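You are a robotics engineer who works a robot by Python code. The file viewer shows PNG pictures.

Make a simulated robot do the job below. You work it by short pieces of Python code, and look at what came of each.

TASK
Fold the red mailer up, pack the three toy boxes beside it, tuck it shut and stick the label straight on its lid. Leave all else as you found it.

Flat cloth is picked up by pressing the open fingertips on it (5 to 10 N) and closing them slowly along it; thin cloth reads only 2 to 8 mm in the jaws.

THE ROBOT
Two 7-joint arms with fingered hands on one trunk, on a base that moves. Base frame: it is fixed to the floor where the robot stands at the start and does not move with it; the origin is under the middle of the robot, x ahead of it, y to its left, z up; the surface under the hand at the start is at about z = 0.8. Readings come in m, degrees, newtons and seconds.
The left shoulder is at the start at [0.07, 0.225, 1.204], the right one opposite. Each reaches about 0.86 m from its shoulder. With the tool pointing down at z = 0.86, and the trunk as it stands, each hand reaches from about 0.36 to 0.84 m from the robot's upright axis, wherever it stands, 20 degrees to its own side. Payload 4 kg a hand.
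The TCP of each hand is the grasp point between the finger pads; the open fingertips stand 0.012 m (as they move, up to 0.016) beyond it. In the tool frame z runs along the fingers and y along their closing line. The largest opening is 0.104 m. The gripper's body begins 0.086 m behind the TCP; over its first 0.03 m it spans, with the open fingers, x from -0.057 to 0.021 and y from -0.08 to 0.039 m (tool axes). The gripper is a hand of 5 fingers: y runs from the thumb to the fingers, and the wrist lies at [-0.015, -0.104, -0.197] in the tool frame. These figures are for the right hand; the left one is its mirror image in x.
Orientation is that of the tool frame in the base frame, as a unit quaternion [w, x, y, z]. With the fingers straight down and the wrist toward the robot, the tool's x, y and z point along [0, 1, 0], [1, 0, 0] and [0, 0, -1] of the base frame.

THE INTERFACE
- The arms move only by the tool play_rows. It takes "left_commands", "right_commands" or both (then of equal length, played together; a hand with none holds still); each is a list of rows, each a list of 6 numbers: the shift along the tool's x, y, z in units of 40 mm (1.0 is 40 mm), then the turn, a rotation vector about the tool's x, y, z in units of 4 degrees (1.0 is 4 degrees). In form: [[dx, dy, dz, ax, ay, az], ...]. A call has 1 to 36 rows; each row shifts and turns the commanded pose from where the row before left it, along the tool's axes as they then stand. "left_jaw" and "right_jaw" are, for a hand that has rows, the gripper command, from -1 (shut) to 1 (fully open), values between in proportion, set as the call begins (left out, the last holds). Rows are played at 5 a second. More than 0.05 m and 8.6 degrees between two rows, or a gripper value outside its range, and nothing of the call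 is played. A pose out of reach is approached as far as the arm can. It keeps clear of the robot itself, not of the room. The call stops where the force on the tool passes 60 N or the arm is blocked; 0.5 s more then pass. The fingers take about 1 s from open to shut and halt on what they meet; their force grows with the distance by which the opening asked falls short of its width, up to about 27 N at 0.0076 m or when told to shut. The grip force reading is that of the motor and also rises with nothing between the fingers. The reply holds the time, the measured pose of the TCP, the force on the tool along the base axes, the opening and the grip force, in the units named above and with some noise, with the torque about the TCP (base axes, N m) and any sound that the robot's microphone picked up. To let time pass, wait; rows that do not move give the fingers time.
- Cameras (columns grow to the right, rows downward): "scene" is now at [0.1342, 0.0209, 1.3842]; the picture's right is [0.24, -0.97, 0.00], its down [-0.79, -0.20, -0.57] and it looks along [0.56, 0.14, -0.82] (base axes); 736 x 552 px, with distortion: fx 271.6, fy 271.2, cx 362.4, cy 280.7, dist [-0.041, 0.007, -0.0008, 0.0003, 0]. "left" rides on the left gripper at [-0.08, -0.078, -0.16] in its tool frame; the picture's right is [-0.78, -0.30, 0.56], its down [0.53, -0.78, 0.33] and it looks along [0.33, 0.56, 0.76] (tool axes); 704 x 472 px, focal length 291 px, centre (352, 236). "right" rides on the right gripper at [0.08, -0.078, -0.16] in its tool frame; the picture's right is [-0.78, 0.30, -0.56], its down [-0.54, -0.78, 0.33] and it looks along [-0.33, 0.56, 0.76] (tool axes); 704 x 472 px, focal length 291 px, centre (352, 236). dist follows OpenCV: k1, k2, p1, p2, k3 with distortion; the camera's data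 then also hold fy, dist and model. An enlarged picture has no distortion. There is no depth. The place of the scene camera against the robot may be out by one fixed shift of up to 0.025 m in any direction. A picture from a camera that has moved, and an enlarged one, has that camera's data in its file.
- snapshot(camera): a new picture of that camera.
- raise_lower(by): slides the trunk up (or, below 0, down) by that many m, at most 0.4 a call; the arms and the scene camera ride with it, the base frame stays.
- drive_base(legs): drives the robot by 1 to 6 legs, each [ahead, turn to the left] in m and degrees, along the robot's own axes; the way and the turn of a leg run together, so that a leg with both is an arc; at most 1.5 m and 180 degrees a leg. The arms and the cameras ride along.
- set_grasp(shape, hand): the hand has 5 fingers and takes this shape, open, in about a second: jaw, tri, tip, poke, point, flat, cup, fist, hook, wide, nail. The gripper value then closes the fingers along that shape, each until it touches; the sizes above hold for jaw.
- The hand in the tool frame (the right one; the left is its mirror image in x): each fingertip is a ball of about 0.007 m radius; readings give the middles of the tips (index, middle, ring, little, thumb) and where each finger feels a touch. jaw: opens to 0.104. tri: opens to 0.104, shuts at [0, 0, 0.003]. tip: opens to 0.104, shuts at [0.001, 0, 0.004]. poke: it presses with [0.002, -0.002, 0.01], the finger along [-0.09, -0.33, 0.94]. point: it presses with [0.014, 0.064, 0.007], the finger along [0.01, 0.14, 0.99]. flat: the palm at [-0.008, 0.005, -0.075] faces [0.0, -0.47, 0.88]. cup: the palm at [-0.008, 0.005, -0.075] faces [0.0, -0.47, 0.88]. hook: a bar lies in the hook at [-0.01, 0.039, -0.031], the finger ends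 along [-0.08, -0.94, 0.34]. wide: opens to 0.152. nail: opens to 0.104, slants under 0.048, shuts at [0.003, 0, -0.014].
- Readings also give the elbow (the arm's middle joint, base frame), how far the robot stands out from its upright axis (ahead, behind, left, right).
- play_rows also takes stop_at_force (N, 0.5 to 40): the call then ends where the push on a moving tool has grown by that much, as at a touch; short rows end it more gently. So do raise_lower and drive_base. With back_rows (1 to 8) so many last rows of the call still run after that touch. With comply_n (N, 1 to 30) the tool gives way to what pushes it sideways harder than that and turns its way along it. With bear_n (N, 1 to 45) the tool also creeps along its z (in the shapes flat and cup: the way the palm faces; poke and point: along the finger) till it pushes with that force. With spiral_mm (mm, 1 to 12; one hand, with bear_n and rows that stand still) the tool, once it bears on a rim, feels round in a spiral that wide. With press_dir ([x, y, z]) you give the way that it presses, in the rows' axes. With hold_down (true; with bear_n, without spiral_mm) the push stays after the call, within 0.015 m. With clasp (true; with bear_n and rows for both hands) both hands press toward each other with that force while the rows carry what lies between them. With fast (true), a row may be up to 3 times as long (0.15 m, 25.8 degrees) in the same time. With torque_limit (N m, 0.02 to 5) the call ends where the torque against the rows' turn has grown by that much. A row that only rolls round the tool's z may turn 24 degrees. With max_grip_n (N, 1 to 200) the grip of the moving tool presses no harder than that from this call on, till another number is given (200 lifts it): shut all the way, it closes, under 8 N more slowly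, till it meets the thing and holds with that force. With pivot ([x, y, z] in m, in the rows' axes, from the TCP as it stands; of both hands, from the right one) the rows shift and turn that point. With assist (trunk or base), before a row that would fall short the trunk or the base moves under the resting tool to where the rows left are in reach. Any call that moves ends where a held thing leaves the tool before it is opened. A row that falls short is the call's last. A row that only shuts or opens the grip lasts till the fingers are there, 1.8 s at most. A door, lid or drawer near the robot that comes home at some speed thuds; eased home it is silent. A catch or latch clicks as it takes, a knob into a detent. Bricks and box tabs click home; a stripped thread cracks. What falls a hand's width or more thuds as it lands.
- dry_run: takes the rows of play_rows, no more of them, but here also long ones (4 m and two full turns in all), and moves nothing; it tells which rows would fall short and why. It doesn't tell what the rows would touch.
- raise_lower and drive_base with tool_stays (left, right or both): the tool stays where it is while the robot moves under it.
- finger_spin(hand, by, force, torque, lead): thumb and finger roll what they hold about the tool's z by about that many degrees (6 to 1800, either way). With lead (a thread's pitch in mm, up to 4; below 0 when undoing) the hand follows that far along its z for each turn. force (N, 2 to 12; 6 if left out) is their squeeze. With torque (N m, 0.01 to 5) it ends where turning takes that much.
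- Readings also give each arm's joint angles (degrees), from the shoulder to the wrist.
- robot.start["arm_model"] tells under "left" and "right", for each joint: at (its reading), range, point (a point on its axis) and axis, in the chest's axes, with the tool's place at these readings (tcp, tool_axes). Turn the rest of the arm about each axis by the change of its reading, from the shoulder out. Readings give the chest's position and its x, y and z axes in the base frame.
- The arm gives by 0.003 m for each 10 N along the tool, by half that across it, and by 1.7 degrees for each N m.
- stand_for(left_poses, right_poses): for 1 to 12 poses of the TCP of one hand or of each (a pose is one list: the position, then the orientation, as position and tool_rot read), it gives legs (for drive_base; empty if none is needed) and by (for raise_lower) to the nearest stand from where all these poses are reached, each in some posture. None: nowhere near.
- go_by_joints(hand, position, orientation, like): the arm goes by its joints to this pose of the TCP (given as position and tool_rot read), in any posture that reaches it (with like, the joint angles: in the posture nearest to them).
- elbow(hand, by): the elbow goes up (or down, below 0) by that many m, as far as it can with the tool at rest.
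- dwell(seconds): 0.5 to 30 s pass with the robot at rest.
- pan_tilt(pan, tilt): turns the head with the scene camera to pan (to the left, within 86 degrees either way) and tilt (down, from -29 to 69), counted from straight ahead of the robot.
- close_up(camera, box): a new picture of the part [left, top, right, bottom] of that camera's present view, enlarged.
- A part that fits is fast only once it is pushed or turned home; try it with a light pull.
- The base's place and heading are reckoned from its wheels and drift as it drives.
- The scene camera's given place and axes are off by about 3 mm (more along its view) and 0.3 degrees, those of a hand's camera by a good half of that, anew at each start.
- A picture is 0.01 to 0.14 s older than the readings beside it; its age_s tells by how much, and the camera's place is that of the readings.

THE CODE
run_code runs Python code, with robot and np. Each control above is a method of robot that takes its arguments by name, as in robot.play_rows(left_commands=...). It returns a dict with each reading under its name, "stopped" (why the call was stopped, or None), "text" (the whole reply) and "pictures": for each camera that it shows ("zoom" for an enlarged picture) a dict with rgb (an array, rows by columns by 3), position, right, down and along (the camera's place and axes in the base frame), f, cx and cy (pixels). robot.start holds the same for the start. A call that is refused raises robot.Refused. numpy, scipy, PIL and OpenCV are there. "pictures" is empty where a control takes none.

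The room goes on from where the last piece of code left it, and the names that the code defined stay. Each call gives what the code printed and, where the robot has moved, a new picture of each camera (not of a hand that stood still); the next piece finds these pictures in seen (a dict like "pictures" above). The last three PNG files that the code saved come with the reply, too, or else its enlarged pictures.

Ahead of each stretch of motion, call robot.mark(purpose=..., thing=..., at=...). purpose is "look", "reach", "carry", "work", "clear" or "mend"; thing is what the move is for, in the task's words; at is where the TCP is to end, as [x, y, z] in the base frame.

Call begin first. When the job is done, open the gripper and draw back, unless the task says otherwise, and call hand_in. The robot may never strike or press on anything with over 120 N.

Request:
begin()

```text
The code runs in /workdir/runs/start0.
clock: 0.0
left_position: [0.4057, 0.2417, 0.9601]
left_tool_rot: [-0.001, 0.707, 0.707, 0.0]
left_wrist_force: [-0.2, 0.2, 0.0]
left_wrist_torque: [-0.02, 0.0, 0.0]
left_gripper_width: 0.104
left_grip_force: 0.1
left_shape: jaw
left_fingertips: [[-0.0061, 0.0584, 0.0024], [0.0111, 0.0597, 0.0039], [0.0284, 0.0592, -0.0006], [0.0435, 0.0571, -0.0194], [-0.0007, -0.059, 0.0022]]
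left_joint angles: [10.4, 29.0, -3.9, 143.8, 25.4, -110.5, 27.1]
left_elbow: [0.1453, 0.3864, 0.9219]
right_position: [0.5836, -0.1832, 0.9374]
right_tool_rot: [0.0, 0.707, 0.707, 0.001]
right_wrist_force: [0.4, -0.6, 0.1]
right_wrist_torque: [-0.03, 0.01, 0.04]
right_gripper_width: 0.1033
right_grip_force: 0.0
right_shape: jaw
right_fingertips: [[0.0058, 0.0576, 0.0031], [-0.0107, 0.0585, 0.004], [-0.0271, 0.0587, -0.0009], [-0.0426, 0.0569, -0.0189], [0.0001, -0.0593, 0.0027]]
right_joint angles: [36.1, 24.0, -26.7, 106.7, 20.9, -94.3, 30.7]
right_elbow: [0.2647, -0.3513, 0.9664]
trunk travel left (down, up): [-0.699, 0.241]
robot x, y, heading: [-0.0, -0.0021, -0.2]
stands out: [0.658, 0.27, 0.455, 0.425]
chest position: [0.0003, -0.0004, 1.2039]
chest axes: [[1.0, 0.0, -0.0001], [0.0, 1.0, 0.0], [0.0001, 0.0, 1.0]]
head pan, tilt: [14.0, 54.9]
at 0 s; pictures: scene, right, left
```

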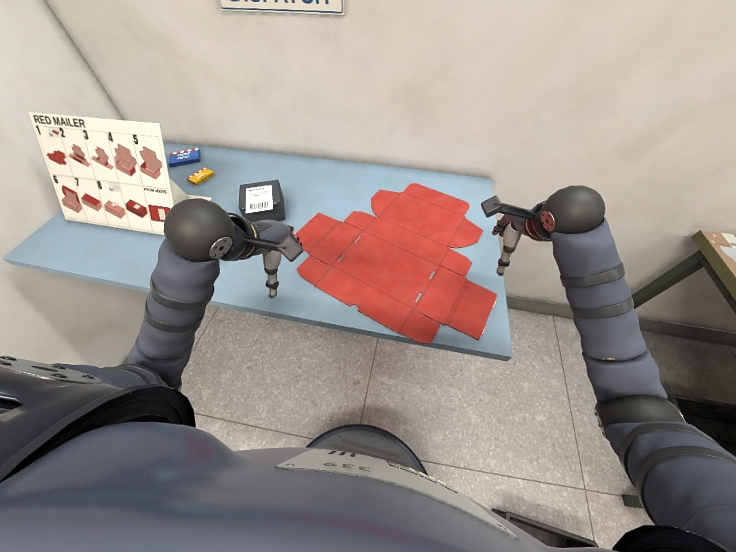

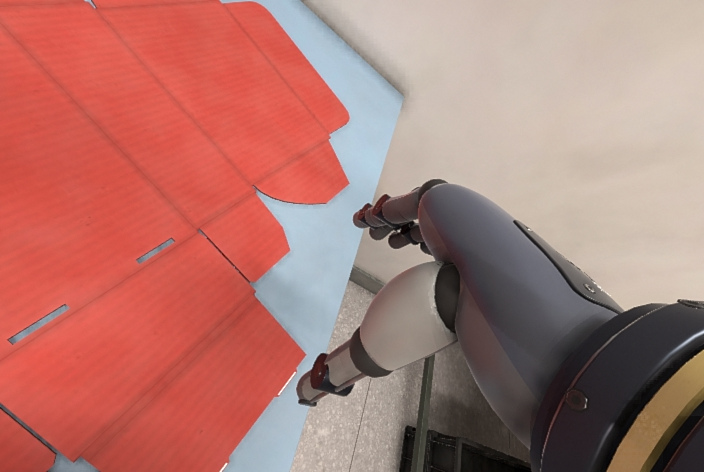

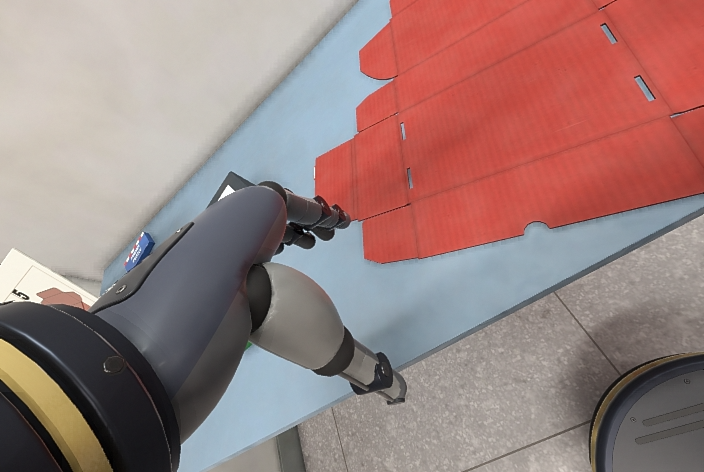

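```python
print(robot.start.keys())
print(robot.start['arm_model'])
for k,v in robot.start['pictures'].items():
    print(k,{a:b for a,b in v.items() if a!='rgb'})
from PIL import Image
def save(rgb,name): Image.fromarray(np.asarray(rgb).astype(np.uint8)).save(name)
r=robot.close_up(camera='scene',box=[20,100,190,240]); save(r['pictures']['zoom']['rgb'],'card.png')
print({a:b for a,b in r['pictures']['zoom'].items() if a!='rgb'}, r['pictures']['zoom']['rgb'].shape)
r=robot.close_up(camera='scene',box=[150,130,310,250]); save(r['pictures']['zoom']['rgb'],'toys.png')
r=robot.close_up(camera='scene',box=[280,170,520,350]); save(r['pictures']['zoom']['rgb'],'blank.png')
```

```text
dict_keys(['stopped', 'text', 'clock', 'left_position', 'left_tool_rot', 'left_wrist_force', 'left_wrist_torque', 'left_gripper_width', 'left_grip_force', 'left_shape', 'left_fingertips', 'left_joint angles', 'left_elbow', 'right_position', 'right_tool_rot', 'right_wrist_force', 'right_wrist_torque', 'right_gripper_width', 'right_grip_force', 'right_shape', 'right_fingertips', 'right_joint angles', 'right_elbow', 'trunk travel left (down, up)', 'robot x, y, heading', 'stands out', 'chest position', 'chest axes', 'head pan, tilt', 'pictures', 'arm_model'])
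{'left': {'at': [10.38, 28.98, -3.88, 143.81, 25.45, -110.53, 27.06], 'range': [[-66.0, 170.0], [-23.0, 147.0], [-147.0, 147.0], [2.0, 144.0], [-164.0, 164.0], [-115.0, 115.0], [-172.0, 172.0]], 'point': [[0.0698, 0.155, 0.0001], [0.0698, 0.225, 0.0001], [0.0854, 0.2729, -0.0851], [0.1416, 0.3837, -0.2809], [0.2046, 0.3462, -0.2111], [0.3007, 0.2564, -0.0464], [0.3337, 0.2564, -0.0903]], 'axis': [[0.0, -1.0, 0.0], [0.9836, 0.0, 0.1804], [-0.1578, -0.4846, 0.8604], [0.0206, -0.8727, -0.4878], [-0.4555, 0.4261, -0.7816], [-0.3638, -0.8905, -0.2734], [-0.6011, 0.0002, 0.7992]], 'slides': [False, False, False, False, False, False, False], 'tcp': [0.4049, 0.2413, -0.2437], 'tool_axes': [[0.0002, 1.0, -0.0001], [1.0, -0.0002, -0.0009], [-0.0009, -0.0001, -1.0]]}, 'right': {'at': [36.15, 23.97, -26.69, 106.72, 20.94, -94.32, 30.73], 'range': [[-66.0, 170.0], [-23.0, 147.0], [-147.0, 147.0], [2.0, 144.0], [-164.0, 164.0], [-115.0, 115.0], [-172.0, 172.0]], 'point': [[0.0698, -0.155, 0.0001], [0.0698, -0.225, 0.0001], [0.1232, -0.2653, -0.073], [0.2643, -0.3509, -0.2358], [0.3428, -0.3057, -0.1906], [0.4775, -0.1982, -0.0692], [0.5106, -0.1982, -0.1131]], 'axis': [[0.0, -1.0, 0.0], [-0.8074, 0.0, -0.59], [0.5391, -0.4062, -0.7378], [0.1486, -0.8164, 0.558], [0.6389, 0.51, 0.576], [0.4085, -0.8593, 0.3077], [0.6019, 0.0002, -0.7986]], 'slides': [False, False, False, False, False, False, False], 'tcp': [0.5819, -0.1832, -0.2664], 'tool_axes': [[-0.0006, 1.0, -0.0002], [1.0, 0.0006, 0.0001], [0.0001, -0.0002, -1.0]]}}
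scene {'position': array([0.1342, 0.0209, 1.3842]), 'right': array([ 0.2419, -0.9703,  0.    ]), 'down': array([-0.7943, -0.198 , -0.5743]), 'along': array([ 0.5573,  0.1389, -0.8186]), 'f': 271.6, 'cx': 362.4, 'cy': 280.7, 'fy': 271.2, 'dist': array([-0.041 ,  0.007 , -0.0008,  0.0003,  0.    ]), 'model': 'radial', 'age_s': 0.111}
right {'position': array([ 0.503 , -0.1044,  1.0981]), 'right': array([ 0.297 , -0.7758,  0.5566]), 'down': array([-0.777 , -0.5353, -0.3315]), 'along': array([ 0.5551, -0.3341, -0.7617]), 'f': 291.1, 'cx': 352.0, 'cy': 236.0, 'age_s': 0.099}
left {'position': array([0.3278, 0.1627, 1.1207]), 'right': array([-0.2959, -0.7765, -0.5563]), 'down': array([-0.7768,  0.5346, -0.3328]), 'along': array([ 0.5558,  0.3337, -0.7613]), 'f': 291.1, 'cx': 352.0, 'cy': 236.0, 'age_s': 0.11}
{'position': array([0.1342, 0.0209, 1.3842]), 'right': array([ 0.2419, -0.9703,  0.    ]), 'down': array([-0.7943, -0.198 , -0.5743]), 'along': array([ 0.5573,  0.1389, -0.8186]), 'f': 996.8, 'cx': 1356.5, 'cy': 702.2, 'age_s': 0.111} (550, 736, 3)
at 0 s; pictures: card.png, toys.png, blank.png
```

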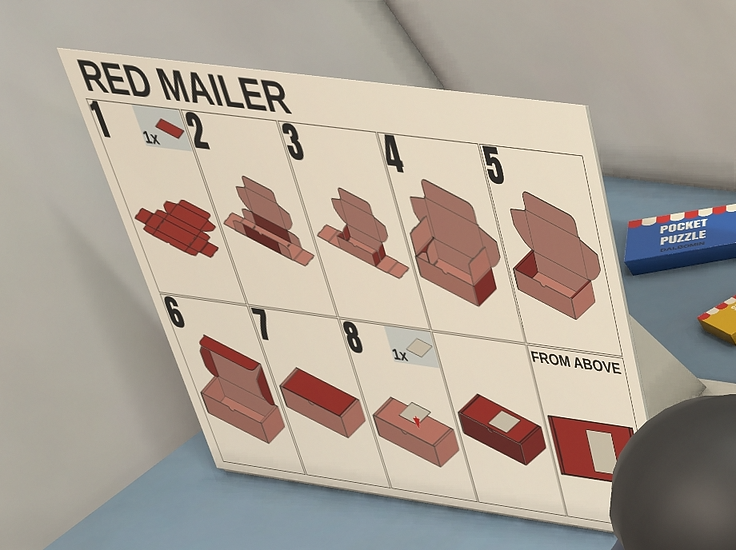

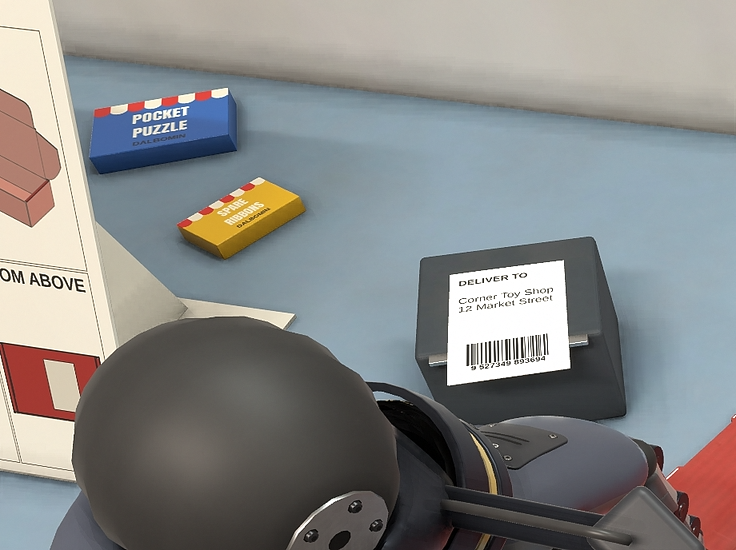

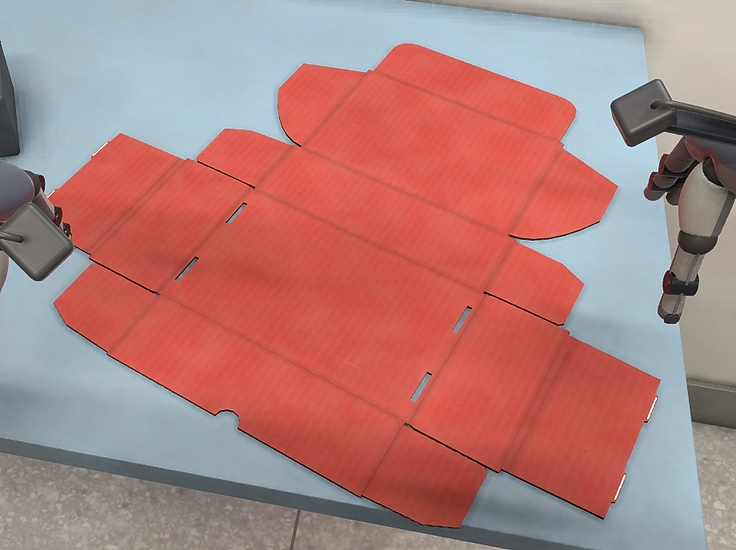

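```python
r=robot.close_up(camera='scene',box=[35,120,110,185]); save(r['pictures']['zoom']['rgb'],'c1.png')
r=robot.close_up(camera='scene',box=[95,125,175,190]); save(r['pictures']['zoom']['rgb'],'c2.png')
r=robot.close_up(camera='scene',box=[55,170,180,235]); save(r['pictures']['zoom']['rgb'],'c3.png')
```

```text
at 0 s; pictures: c1.png, c2.png, c3.png
```

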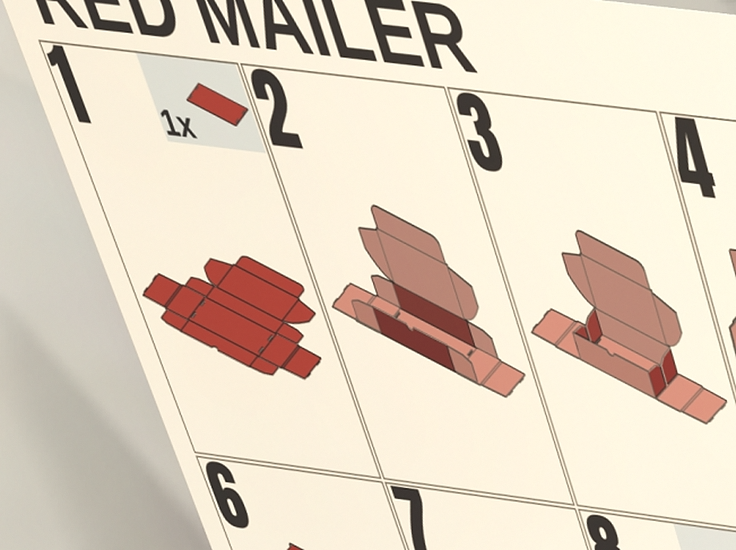

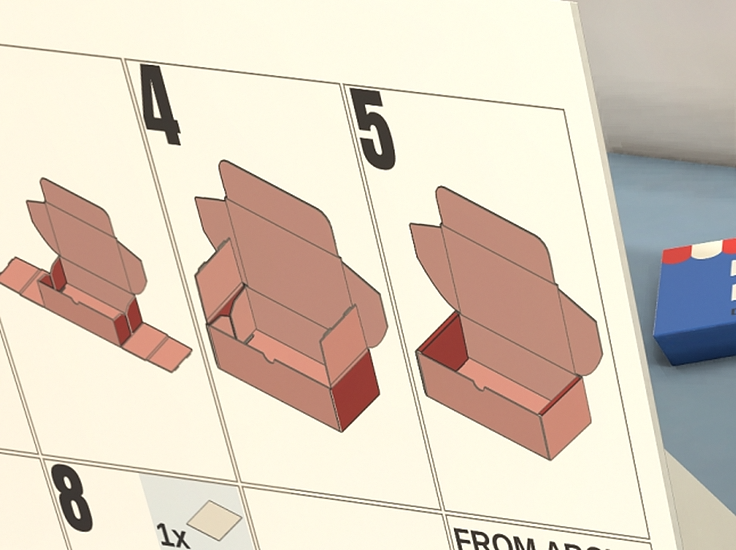

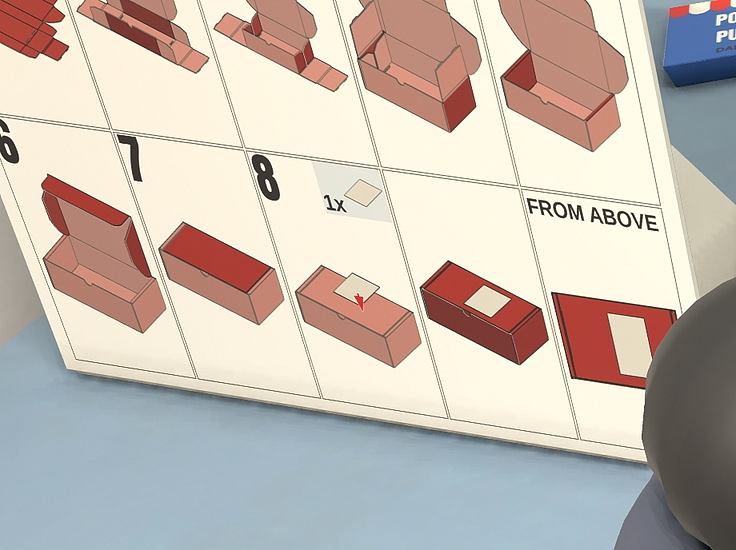

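```python
import cv2
from scipy.spatial.transform import Rotation as Rot
np.set_printoptions(precision=4,suppress=True,linewidth=160)
def proj(pic,P):
    P=np.atleast_2d(np.asarray(P,float)); d=P-pic['position']
    x=d@pic['right']; y=d@pic['down']; z=d@pic['along']
    x=x/z; y=y/z
    if pic.get('dist') is not None and 'dist' in pic:
        k1,k2,p1,p2,k3=pic['dist']; r2=x*x+y*y; s=1+k1*r2+k2*r2*r2+k3*r2**3
        x,y=x*s+2*p1*x*y+p2*(r2+2*x*x), y*s+p1*(r2+2*y*y)+2*p2*x*y
    return np.stack([pic['cx']+pic['f']*x,pic['cy']+pic.get('fy',pic['f'])*y],1)
def ray(pic,uv):
    u,v=uv
    x=(u-pic['cx'])/pic['f']; y=(v-pic['cy'])/pic.get('fy',pic['f'])
    if 'dist' in pic and pic['dist'] is not None:
        p=cv2.undistortPoints(np.array([[[x,y]]],float),np.eye(3),np.array(pic['dist'],float))[0,0]; x,y=p
    d=pic['along']+x*pic['right']+y*pic['down']
    return np.array(pic['position']),d/np.linalg.norm(d)
def onz(pic,uv,z):
    o,d=ray(pic,uv); return o+d*(z-o[2])/d[2]
def tri(obs):
    A=np.zeros((3,3));b=np.zeros(3);R=[]
    for pic,uv in obs:
        o,d=ray(pic,uv); M=np.eye(3)-np.outer(d,d); A+=M;b+=M@o;R.append((M,o))
    p=np.linalg.solve(A,b); return p,[round(float(np.linalg.norm(M@(p-o))),4) for M,o in R]
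def zoom(cam,box,name=None):
    z=robot.close_up(camera=cam,box=[int(b) for b in box])['pictures']['zoom']
    if name: save(z['rgb'],name)
    return z
def ortho(pics,z,x0,x1,y0,y1,res=0.0005):
    xs=np.arange(x1,x0,-res); ys=np.arange(y1,y0,-res)
    X,Y=np.meshgrid(xs,ys,indexing='ij'); P=np.stack([X.ravel(),Y.ravel(),np.full(X.size,z)],1)
    out=np.zeros(X.shape+(3,),np.uint8)
    for pic in pics:
        uv=proj(pic,P).reshape(X.shape+(2,)).astype(np.float32)
        h,w=pic['rgb'].shape[:2]
        m=(uv[...,0]>=1)&(uv[...,0]<w-2)&(uv[...,1]>=1)&(uv[...,1]<h-2)&(((P-pic['position'])@pic['along']).reshape(X.shape)>0)
        im=cv2.remap(np.ascontiguousarray(pic['rgb']).astype(np.uint8),uv[...,0],uv[...,1],cv2.INTER_LINEAR)
        out[m]=im[m]
    return out
S0=robot.start['pictures']
zs=zoom('scene',[390,240,510,330],'zs.png')
zr=zoom('right',[0,180,280,400],'zr.png')
zl=zoom('left',[520,0,704,140],'zl.png')
```

```text
at 0 s; pictures: zs.png, zr.png, zl.png
```

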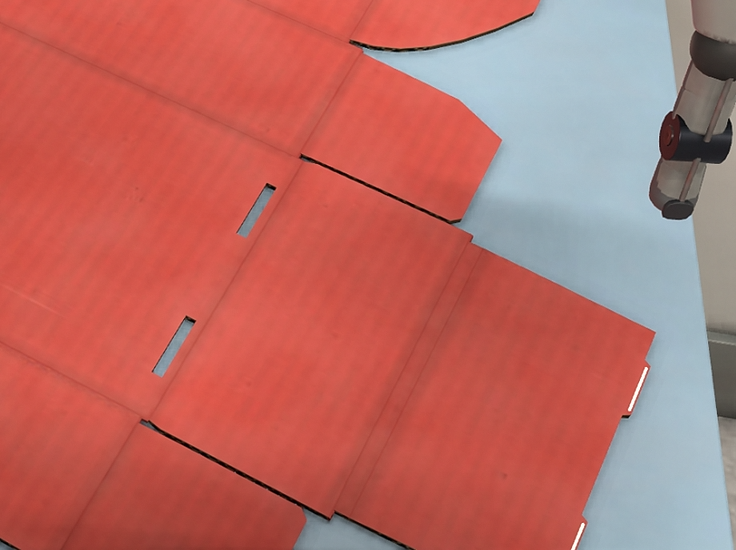

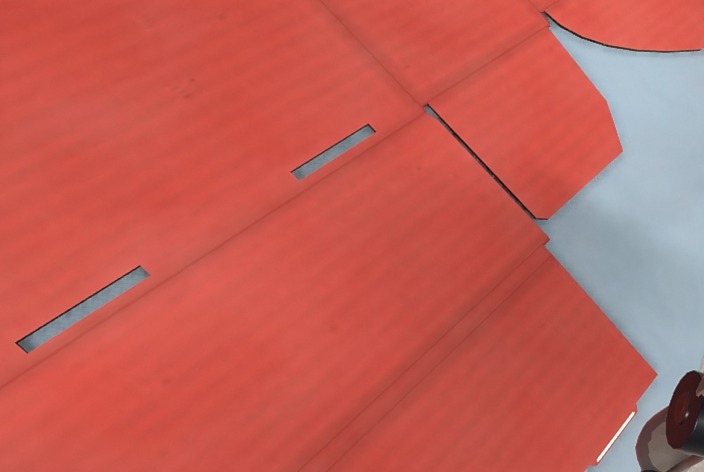

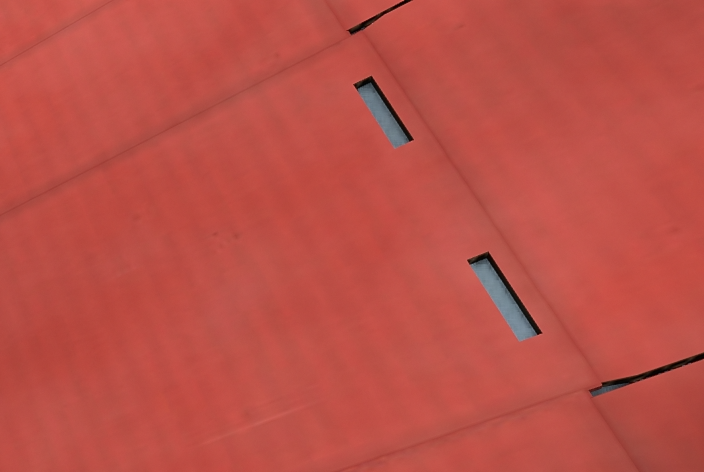

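```python
pts={'far slot far-in':((266,183),(368,124),(354,85)),'far slot far-out':((276,187),(376,131),(372,76)),
'far slot near-in':((237,233),(291,172),(395,149)),'far slot near-out':((247,237),(299,180),(413,140)),
'near slot far-in':((186,316),(140,265),(468,261)),'near slot far-out':((196,320),(150,274),(489,252)),
'near slot near-in':((152,372),(15,343),(520,342)),'near slot near-out':((162,377),(27,353),(542,333))}
for k,(a,b,c) in pts.items():
    p,e=tri([(zr,b),(zl,c)])
    p2,e2=tri([(zs,a),(zr,b),(zl,c)])
    print(k,p,e,'| scene on z',onz(zs,a,p[2])-p, p2,e2)
```

```text
far slot far-in [ 0.6016 -0.0654  0.8042] [0.0017, 0.0017] | scene on z [0.0085 0.0067 0.    ] [ 0.6014 -0.0623  0.8085] [0.0061, 0.0052, 0.0013]
far slot far-out [ 0.6003 -0.0697  0.8043] [0.0015, 0.0015] | scene on z [0.0085 0.0065 0.    ] [ 0.6001 -0.0666  0.8086] [0.0059, 0.0049, 0.0015]
far slot near-in [ 0.5705 -0.055   0.8042] [0.0018, 0.0018] | scene on z [0.009 0.006 0.   ] [ 0.5707 -0.0523  0.8086] [0.0059, 0.0051, 0.0015]
far slot near-out [ 0.5691 -0.0591  0.8045] [0.0018, 0.0018] | scene on z [0.0091 0.0056 0.    ] [ 0.5693 -0.0564  0.8091] [0.0057, 0.005, 0.0016]
near slot far-in [ 0.5219 -0.0386  0.8045] [0.0017, 0.0017] | scene on z [0.0091 0.0059 0.    ] [ 0.5226 -0.036   0.8091] [0.0059, 0.0051, 0.0017]
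near slot far-out [ 0.5205 -0.0429  0.8048] [0.0016, 0.0016] | scene on z [0.0093 0.0059 0.    ] [ 0.5212 -0.0402  0.8096] [0.0059, 0.005, 0.0019]
near slot near-in [ 0.4906 -0.0281  0.8049] [0.002, 0.002] | scene on z [0.0095 0.0057 0.    ] [ 0.4917 -0.0257  0.8097] [0.0059, 0.0054, 0.0019]
near slot near-out [ 0.4892 -0.0324  0.8051] [0.002, 0.002] | scene on z [0.0093 0.0057 0.    ] [ 0.4904 -0.0299  0.8099] [0.0058, 0.0054, 0.0018]
at 0 s; pictures: none, as the robot has not moved
```

```python
st=robot.start
def Rq(q): return Rot.from_quat([q[1],q[2],q[3],q[0]]).as_matrix()
def qR(R):
    q=Rot.from_matrix(R).as_quat(); return [q[3],q[0],q[1],q[2]]
def tips(s,h): return np.array(s[h+'_position'])+np.array(s[h+'_fingertips'])@Rq(s[h+'_tool_rot']).T
def mark_pts(pic,P,name,r=4,col=(0,255,0)):
    im=np.ascontiguousarray(pic['rgb']).copy()
    for u,v in proj(pic,P): cv2.circle(im,(int(round(u)),int(round(v))),r,col,1)
    save(im,name)
z1=zoom('scene',[470,200,550,290]); mark_pts(z1,tips(st,'right'),'t1.png'); print(proj(z1,tips(st,'right')),z1['f'])
z2=zoom('scene',[240,220,320,310]); mark_pts(z2,tips(st,'left'),'t2.png'); print(proj(z2,tips(st,'left')),z2['f'])
z3=zoom('left',[300,20,480,280],'t3.png')
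```

```text
[[292.4064 218.8498]
 [336.1119 226.4322]
 [386.8392 224.5436]
 [453.8982 200.7829]
 [323.532  459.8501]] 1623.5
[[495.1531 197.1543]
 [450.5968 188.0896]
 [400.3654 171.2326]
 [342.962  129.7952]
 [335.2765 477.7902]] 1642.1
at 0 s; pictures: t1.png, t2.png, t3.png
```

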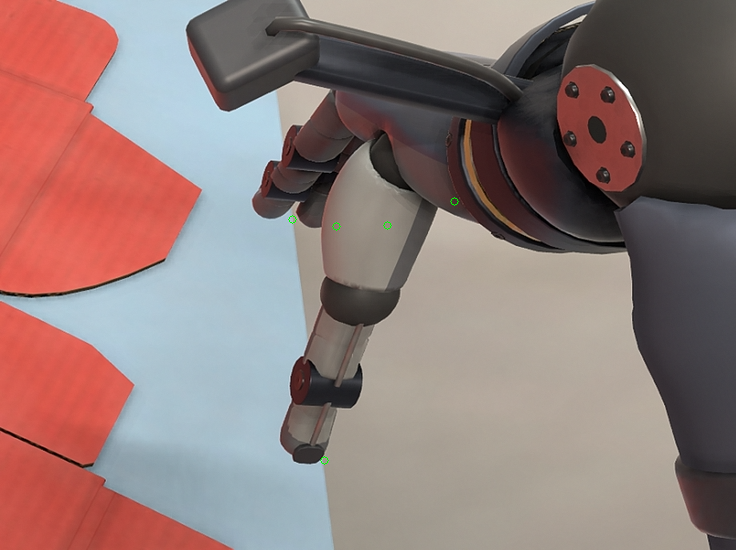

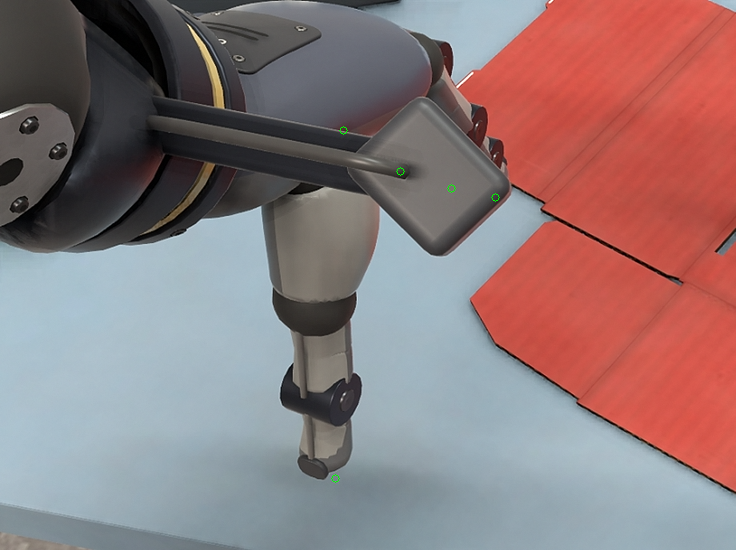

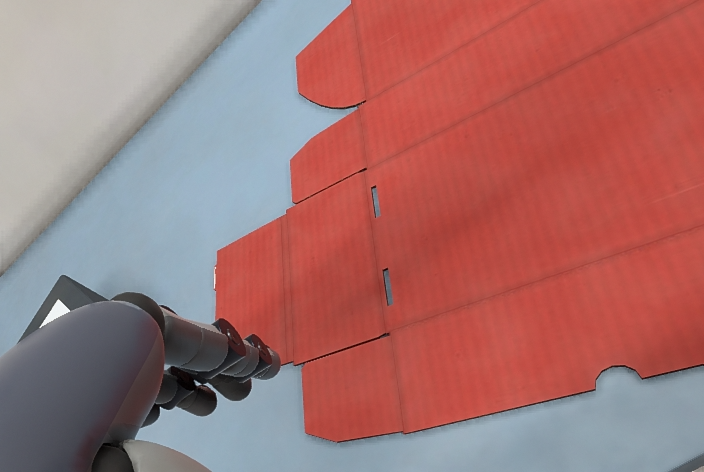

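```python
from scipy.optimize import least_squares
zb=zoom('scene',[280,170,520,350])
z4=zoom('scene',[290,200,400,300],'z4.png')
z5=zoom('right',[180,0,420,220],'z5.png')
z6=zoom('scene',[360,170,500,270],'z6.png')
```

```text
at 0 s; pictures: z4.png, z5.png, z6.png
```

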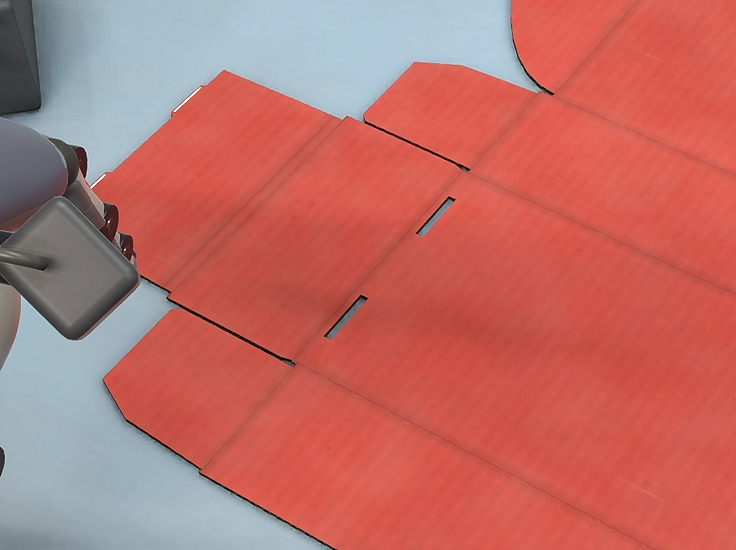

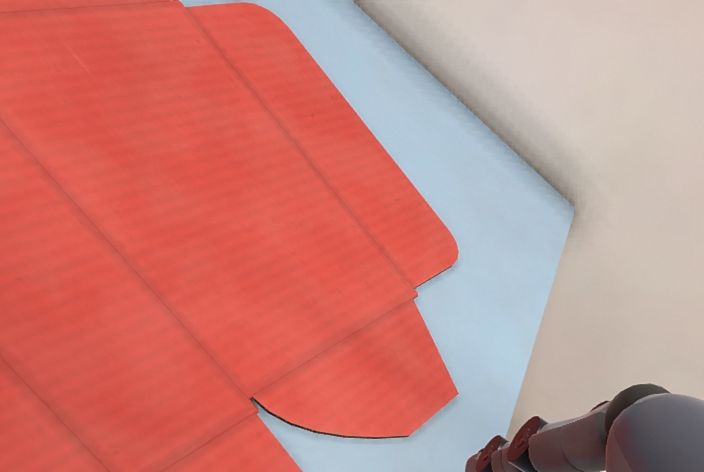

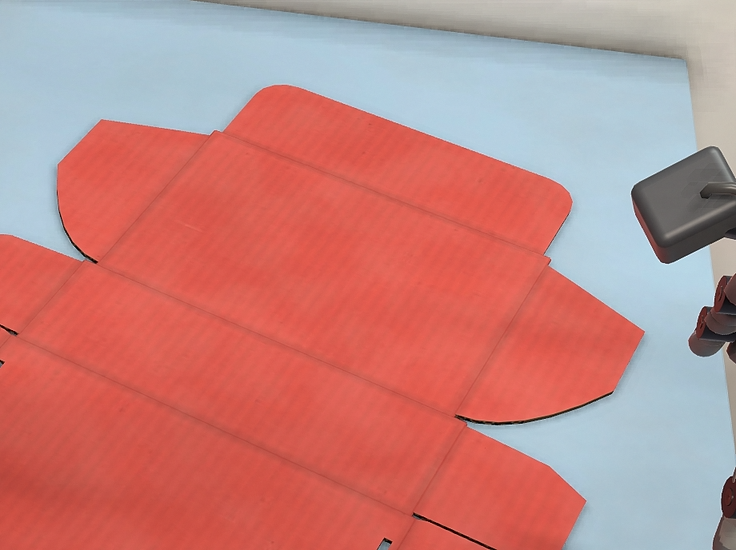

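```python
tracks=[]
for k,(a,b,c) in pts.items(): tracks.append([('s',zs,a),('r',zr,b),('l',zl,c)])
tracks+= [
[('s',z6,(644,331)),('r',z5,(458,393))],
[('s',z6,(550,258)),('r',z5,(418,294))],
[('s',z6,(216,130)),('r',z5,(180,1))],
[('s',zs,(501,140)),('r',zr,(622,151))],
[('s',zs,(655,332)),('r',zr,(657,374))],
[('s',z4,(224,70)),('l',z3,(218,250))],
[('s',z4,(415,62)),('l',z3,(291,160))],
[('s',z4,(346,116)),('l',z3,(287,209))],
[('s',z4,(199,471)),('l',z3,(404,433))],
[('s',z4,(126,418)),('l',z3,(338,442))],
[('s',z6,(101,120)),('l',z3,(296,57))],
]
known=[(z1,(302,441),tips(st,'right')[4]),(z1,(269,204),tips(st,'right')[0]),(z2,(326,455),tips(st,'left')[4])]
def adj(pic,dp,dr):
    R=Rot.from_rotvec(dr).as_matrix(); q=dict(pic); q['position']=pic['position']+dp
    for k in('right','down','along'): q[k]=R@pic[k]
    return q
def res(x):
    c={'s':(x[0:3],x[3:6]),'r':(x[6:9],x[9:12]),'l':(x[12:15],x[15:18])}; z=x[18]; out=[]
    for i,t in enumerate(tracks):
        P=[x[19+2*i],x[20+2*i],z]
        for n,pic,uv in t: out+=list((proj(adj(pic,*c[n]),P)[0]-uv)/1.2)
    for pic,uv,P in known: out+=list((proj(adj(pic,*c['s']),P)[0]-uv)/5)
    out+=list(x[0:3]/0.02)+list(x[3:6]/0.004)+list(x[6:9]/0.0015)+list(x[9:12]/0.004)+list(x[12:15]/0.0015)+list(x[15:18]/0.004)
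    return np.array(out)
x0=np.r_[np.zeros(18),0.804,np.concatenate([onz(t[1][1],t[1][2],0.804)[:2] for t in tracks])]
sol=least_squares(res,x0,x_scale=0.001); X=sol.x
print(X[:18].reshape(6,3),X[18],np.sqrt(np.mean(sol.fun**2)))
print(sol.fun[-24:])
SC=(X[0:3].copy(),X[3:6].copy())
def sc(p): return adj(p,*SC)
ZT=X[18]
o=ortho([sc(zb),sc(z6),sc(z4),sc(zs)],ZT,0.36,0.92,-0.30,0.42,0.0006); save(o,'o.png'); print(o.shape)
```

```text
[[-0.0095 -0.0034 -0.0012]
 [-0.0041 -0.0037 -0.0027]
 [ 0.0015  0.0007 -0.0006]
 [ 0.0012 -0.0005 -0.0012]
 [-0.0001 -0.0013  0.0017]
 [-0.0027  0.0029 -0.0005]] 0.8075245499000852 0.38781900084515775
[-0.039  -0.3761  0.6001 -0.1162  0.1728 -0.669  -0.477  -0.1716 -0.0588 -1.0252 -0.9168 -0.6842  0.984   0.4779 -0.4005  0.2967 -0.1147 -0.2989 -0.0391
 -0.8551  1.1479 -0.6794  0.7156 -0.1261]
(934, 1200, 3)
at 0 s; pictures: o.png
```

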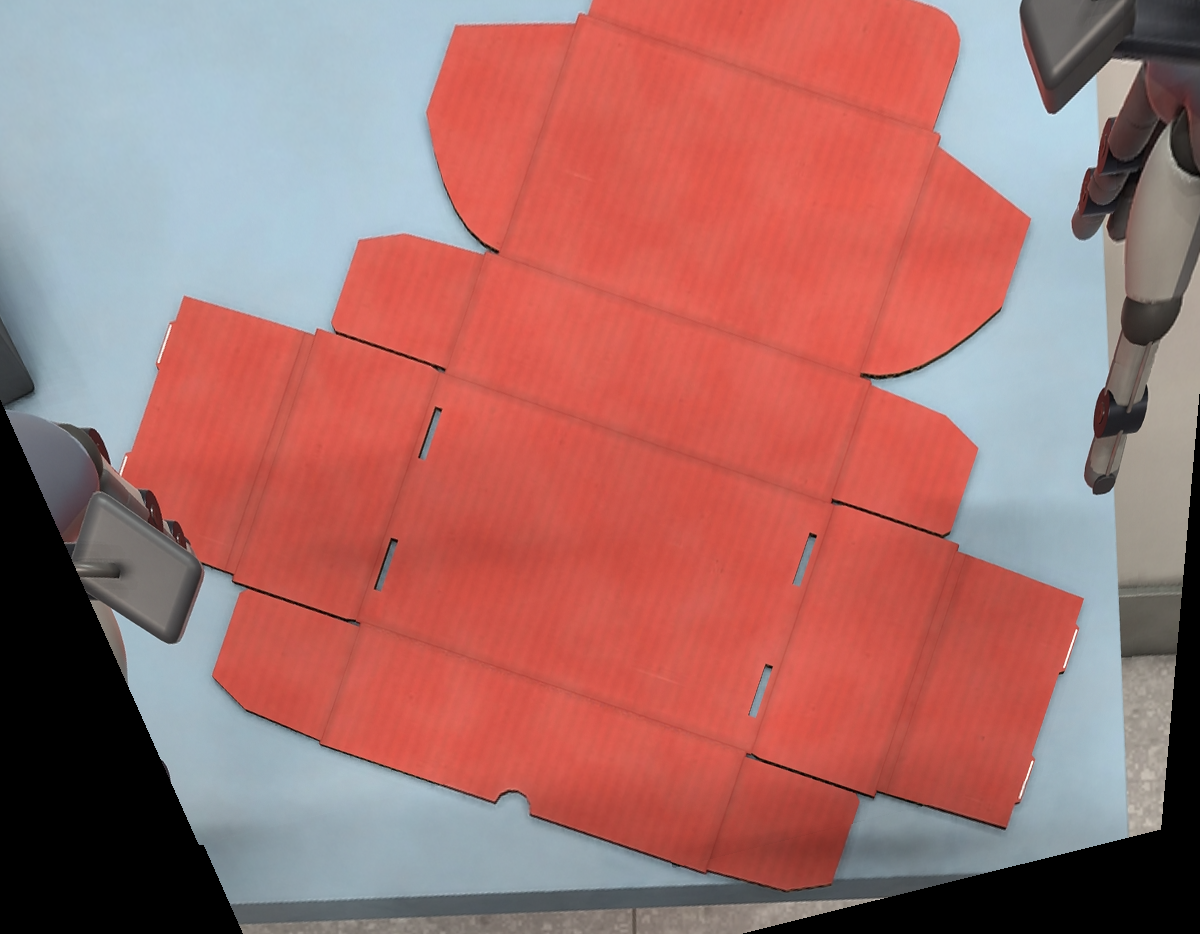

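```python
def orthoF(pics,org,ex,ey,u0,u1,v0,v1,res=0.0005,grid=None):
    # picture right = ex, picture up = ey
    us=np.arange(u0,u1,res); vs=np.arange(v1,v0,-res)
    U,V=np.meshgrid(us,vs); P=np.asarray(org)+U.reshape(-1,1)*np.asarray(ex)+V.reshape(-1,1)*np.asarray(ey)
    out=np.zeros(U.shape+(3,),np.uint8)
    for pic in pics:
        uv=proj(pic,P).reshape(U.shape+(2,)).astype(np.float32)
        h,w=pic['rgb'].shape[:2]
        m=(uv[...,0]>=1)&(uv[...,0]<w-2)&(uv[...,1]>=1)&(uv[...,1]<h-2)&(((P-pic['position'])@pic['along']).reshape(U.shape)>0)
        im=cv2.remap(np.ascontiguousarray(pic['rgb']).astype(np.uint8),uv[...,0],uv[...,1],cv2.INTER_LINEAR)
        out[m]=im[m]
    if grid:
        for u in np.arange(np.ceil(u0/grid)*grid,u1,grid):
            c=int(round((u-u0)/res)); cv2.line(out,(c,0),(c,8),(0,0,0),1); cv2.putText(out,'%d'%round(u*1000),(c-12,20),0,0.35,(0,0,0),1)
            for v in np.arange(np.ceil(v0/grid)*grid,v1,grid): cv2.circle(out,(c,int(round((v1-v)/res))),1,(0,0,255),-1)
        for v in np.arange(np.ceil(v0/grid)*grid,v1,grid):
            c=int(round((v1-v)/res)); cv2.putText(out,'%d'%round(v*1000),(2,c+4),0,0.35,(0,0,0),1)
    return out
th=np.radians(-18.75)
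BO=np.array([0.5824,0.0627,ZT]); BV=np.array([np.cos(th),np.sin(th),0]); BU=np.array([np.sin(th),-np.cos(th),0])
save(orthoF([sc(zb),sc(z6),sc(z4),sc(zs)],BO,BU,BV,-0.32,0.32,-0.2,0.42,0.0005,0.05),'o.png')
za=zoom('scene',[0,100,300,320])
save(orthoF([sc(S0['scene']),sc(za),sc(zb)],[0,0,0.804],[0,-1,0],[1,0,0],-1.2,0.4,0.25,1.15,0.00125,0.1),'o2.png')
```

```text
at 0 s; pictures: o.png, o2.png
```

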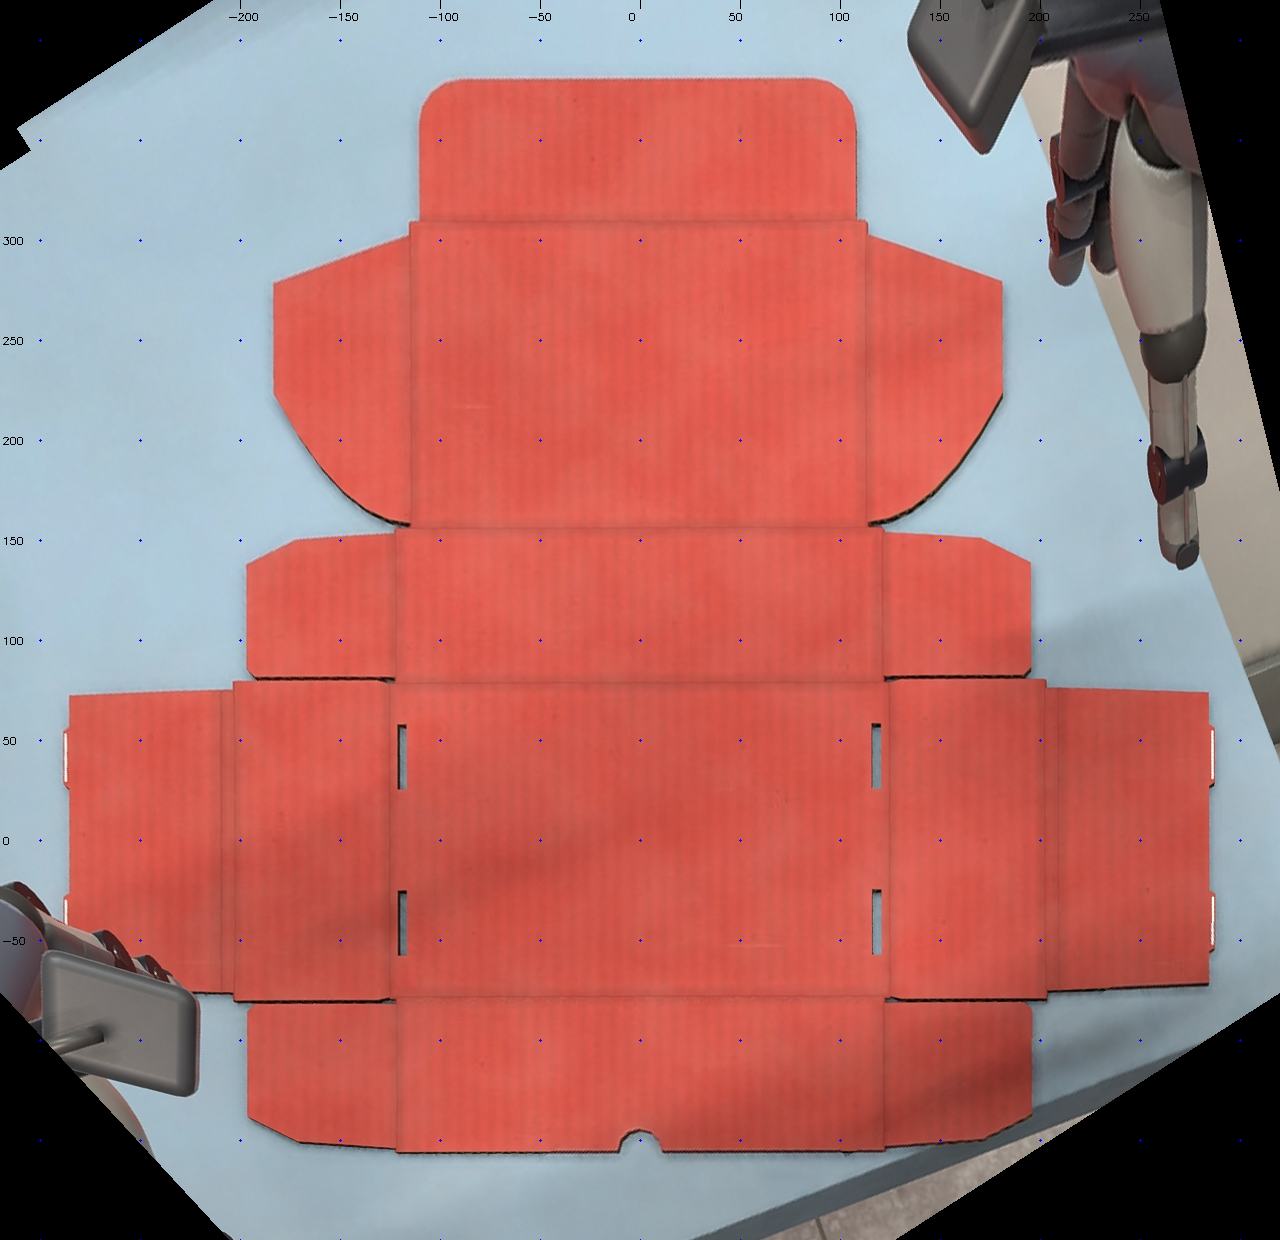

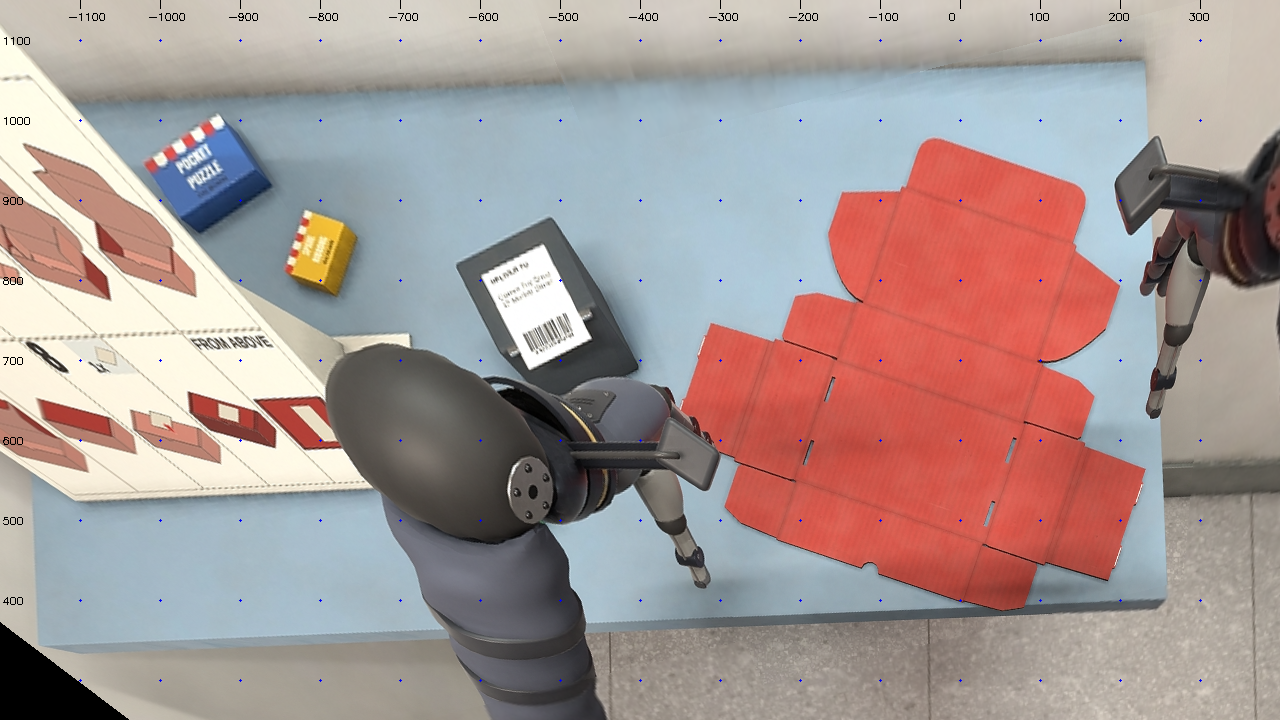

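```python
c={'s':(X[0:3],X[3:6]),'r':(X[6:9],X[9:12]),'l':(X[12:15],X[15:18])}
def toB(P): d=np.asarray(P)-BO; return np.array([d@BU,d@BV,P[2]])
for t in tracks:
    p,e=tri([(adj(pic,*c[n]),uv) for n,pic,uv in t]); print(toB(p),e)
a=zoom('left',[500,195,600,255],'e1.png'); b=zoom('right',[240,335,340,415],'e2.png'); d=zoom('scene',[395,305,475,355],'e3.png')
```

```text
[0.1158 0.0584 0.8077] [0.0003, 0.0002, 0.0002]
[0.1203 0.0586 0.8078] [0.0001, 0.0001, 0.0001]
[0.1161 0.0262 0.8074] [0.0001, 0.0001, 0.0002]
[0.1205 0.0262 0.8078] [0.0003, 0.0002, 0.0002]
[ 0.1161 -0.0245  0.8073] [0.0, 0.0001, 0.0001]
[ 0.1205 -0.0245  0.8077] [0.0001, 0.0002, 0.0002]
[ 0.1162 -0.0572  0.8075] [0.0002, 0.0001, 0.0002]
[ 0.1207 -0.0571  0.8077] [0.0001, 0.0001, 0.0001]
[0.1805 0.279  0.808 ] [0.0, 0.0]
[0.1125 0.3122 0.8058] [0.0001, 0.0001]
[-0.1145  0.3097  0.8076] [0.0002, 0.0002]
[0.195  0.1389 0.8072] [0.0, 0.0]
[0.284  0.074  0.8074] [0.0, 0.0]
[-0.2816  0.0691  0.8111] [0.0002, 0.0002]
[-0.1965  0.1382  0.807 ] [0.0001, 0.0001]
[-0.1997  0.0741  0.8131] [0.0001, 0.0001]
[-0.1211 -0.1566  0.8098] [0.0001, 0.0001]
[-0.1655 -0.1546  0.8164] [0.0003, 0.0003]
[-0.1826  0.2767  0.8084] [0.0002, 0.0002]
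at 0 s; pictures: e1.png, e2.png, e3.png
```

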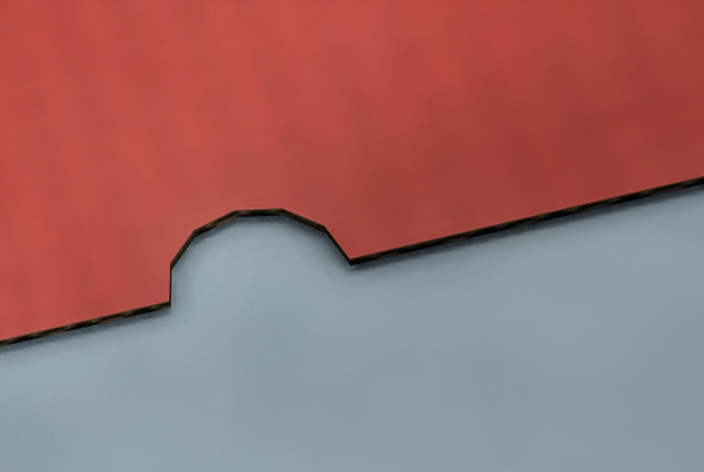

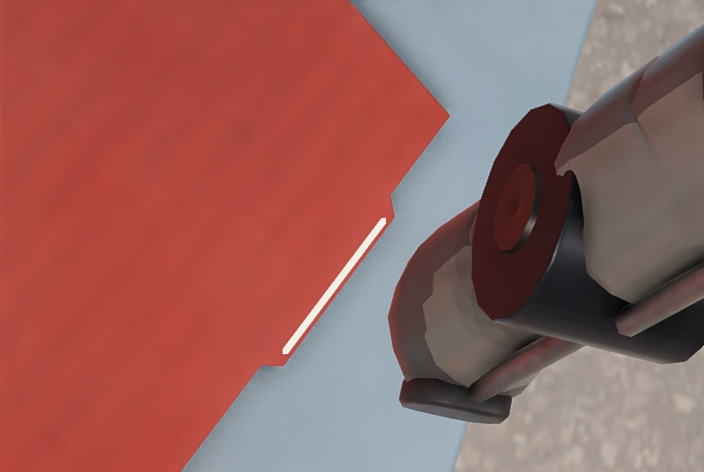

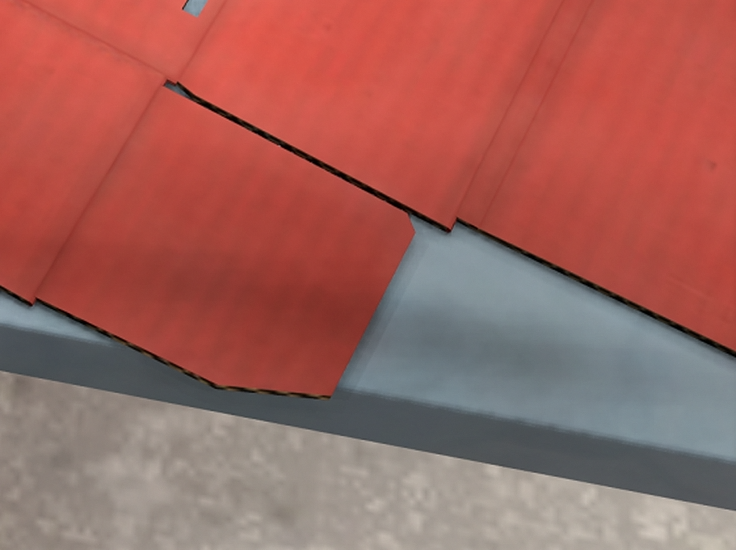

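```python
from scipy.spatial.transform import Slerp
from scipy.interpolate import PchipInterpolator
H=('left','right')
LAST=dict(st)
CMD={h:(np.array(st[h+'_position']),Rq(st[h+'_tool_rot'])) for h in H}
def meas(h,s=None):
    s=s or LAST; return np.array(s[h+'_position'],float),Rq(s[h+'_tool_rot'])
def rz(a): return Rot.from_euler('z',a,degrees=True).as_matrix()
def rx(a): return Rot.from_euler('x',a,degrees=True).as_matrix()
def ry(a): return Rot.from_euler('y',a,degrees=True).as_matrix()
RD=np.array([[0,1,0],[1,0,0],[0,0,-1.]]).T
def ori(yaw=0,pitch=0,roll=0):
    # yaw about base z; pitch>0: fingers swing toward tool +y (wrist lower); roll about tool y
    return rz(yaw)@RD@rx(-pitch)@ry(roll)
def ang(Ra,Rb): return np.degrees(np.linalg.norm(Rot.from_matrix(Ra.T@Rb).as_rotvec()))
def to_rows(p,R,poses):
    rows=[]
    for q,S in poses:
        rows.append(list(R.T@(q-p)/0.04)+list(np.degrees(Rot.from_matrix(R.T@S).as_rotvec())/4)); p,R=q,S
    return [[float(x) for x in r] for r in rows]
def path(start,wps,step=0.03,astep=7.0,n=None,ease=True,smooth=True):
    P=[start]+[(np.array(a,float),b) for a,b in wps]
    d=[max(np.linalg.norm(P[i+1][0]-P[i][0])/step,ang(P[i][1],P[i+1][1])/astep,1e-3) for i in range(len(P)-1)]
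    s=np.r_[0,np.cumsum(d)]; T=s[-1]
    if n is None: n=max(1,int(np.ceil(T+(1.5 if ease and T>2 else 0))))
    k=np.arange(1,n+1)
    if ease and n>=5:
        w=np.ones(n); w[0]=w[-1]=0.45; w[1]=w[-2]=0.85; t=np.cumsum(w)/w.sum()*T
    else: t=k/n*T
    t=np.clip(t,0,T)
    pp=np.array([a for a,b in P])
    pos=PchipInterpolator(s,pp)(t) if smooth and len(P)>2 else np.stack([np.interp(t,s,pp[:,i]) for i in range(3)],1)
    Rs=Slerp(s,Rot.from_matrix([b for a,b in P]))(t).as_matrix()
    return list(zip(pos,Rs))
def show(r,hs=H):
    print('t',r['clock'],'stopped:',r['stopped'])
    for h in hs:
        p,R=meas(h,r); print(' ',h,p,'err',np.round((p-CMD[h][0])*1000,1),round(ang(R,CMD[h][1]),1),'F',r[h+'_wrist_force'],'w',r[h+'_gripper_width'],'g',r[h+'_grip_force'])
    for l in r['text'].split('\n'):
        if any(w in l.lower() for w in('sound','touch','click','short','mean','thud','heard')): print('  |',l)
def play(L=None,R=None,lj=None,rj=None,dry=False,quiet=False,**kw):
    global LAST
    PS={'left':L,'right':R}; n=max(len(v) for v in PS.values() if v is not None)
    for h in H:
        if PS[h] is not None: PS[h]=list(PS[h])+[PS[h][-1]]*(n-len(PS[h]))
    r=None
    for i in range(0,n,36):
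        a={}
        for h in H:
            if PS[h] is not None: a[h+'_commands']=to_rows(*CMD[h],PS[h][i:i+36])
        if dry:
            r=robot.dry_run(**a); print(r['text']); return r
        if lj is not None: a['left_jaw']=float(lj)
        if rj is not None: a['right_jaw']=float(rj)
        r=robot.play_rows(**a,**kw); LAST=r
        for h in H:
            if PS[h] is not None:
                if r['stopped'] or 'bear_n' in kw or 'comply_n' in kw:
                    p,Rm=meas(h,r); F=np.array(r[h+'_wrist_force']); Fl=Rm.T@F
                    CMD[h]=(p-Rm@(Fl*np.array([.00015,.00015,.0003])),Rm if (r['stopped'] or 'comply_n' in kw) else PS[h][i:i+36][-1][1])
                else: CMD[h]=PS[h][i:i+36][-1]
        if not quiet: show(r)
        if r['stopped']: break
    return r
def go(h,wps,jaw=None,step=0.03,astep=7.0,n=None,ease=True,smooth=True,**kw):
    ps=path(CMD[h],wps,step,astep,n,ease,smooth)
    return play(**{'L' if h=='left' else 'R':ps,'lj' if h=='left' else 'rj':jaw},**kw)
def go2(wl,wr,lj=None,rj=None,step=0.03,astep=7.0,n=None,**kw):
    if n is None: n=max(len(path(CMD['left'],wl,step,astep)),len(path(CMD['right'],wr,step,astep)))
    return play(path(CMD['left'],wl,step,astep,n),path(CMD['right'],wr,step,astep,n),lj,rj,**kw)
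def jw(w): return float(np.clip(2*w/0.104-1,-1,1))
def B(u,v,z): return np.array([BO[0],BO[1],0])+u*BU+v*BV+np.array([0,0,z])
yl=-18.75-80
pl=B(-0.045,0.012,0.835)
r=go('left',[(pl+[0,0.01,0.06],ori(yl+15)),(pl,ori(yl))],dry=True)
print(r.keys())
```

```text
every row is in reach
left fingertips at the last pose, as now bent (base frame): [[0.593, 0.045, 0.832], [0.609, 0.041, 0.831], [0.626, 0.037, 0.835], [0.641, 0.038, 0.854], [0.616, 0.159, 0.833]]
dict_keys(['stopped', 'text', 'every row is in reach', 'left fingertips at the last pose, as now bent (base frame)', 'pictures'])
at 0 s; pictures: scene
```

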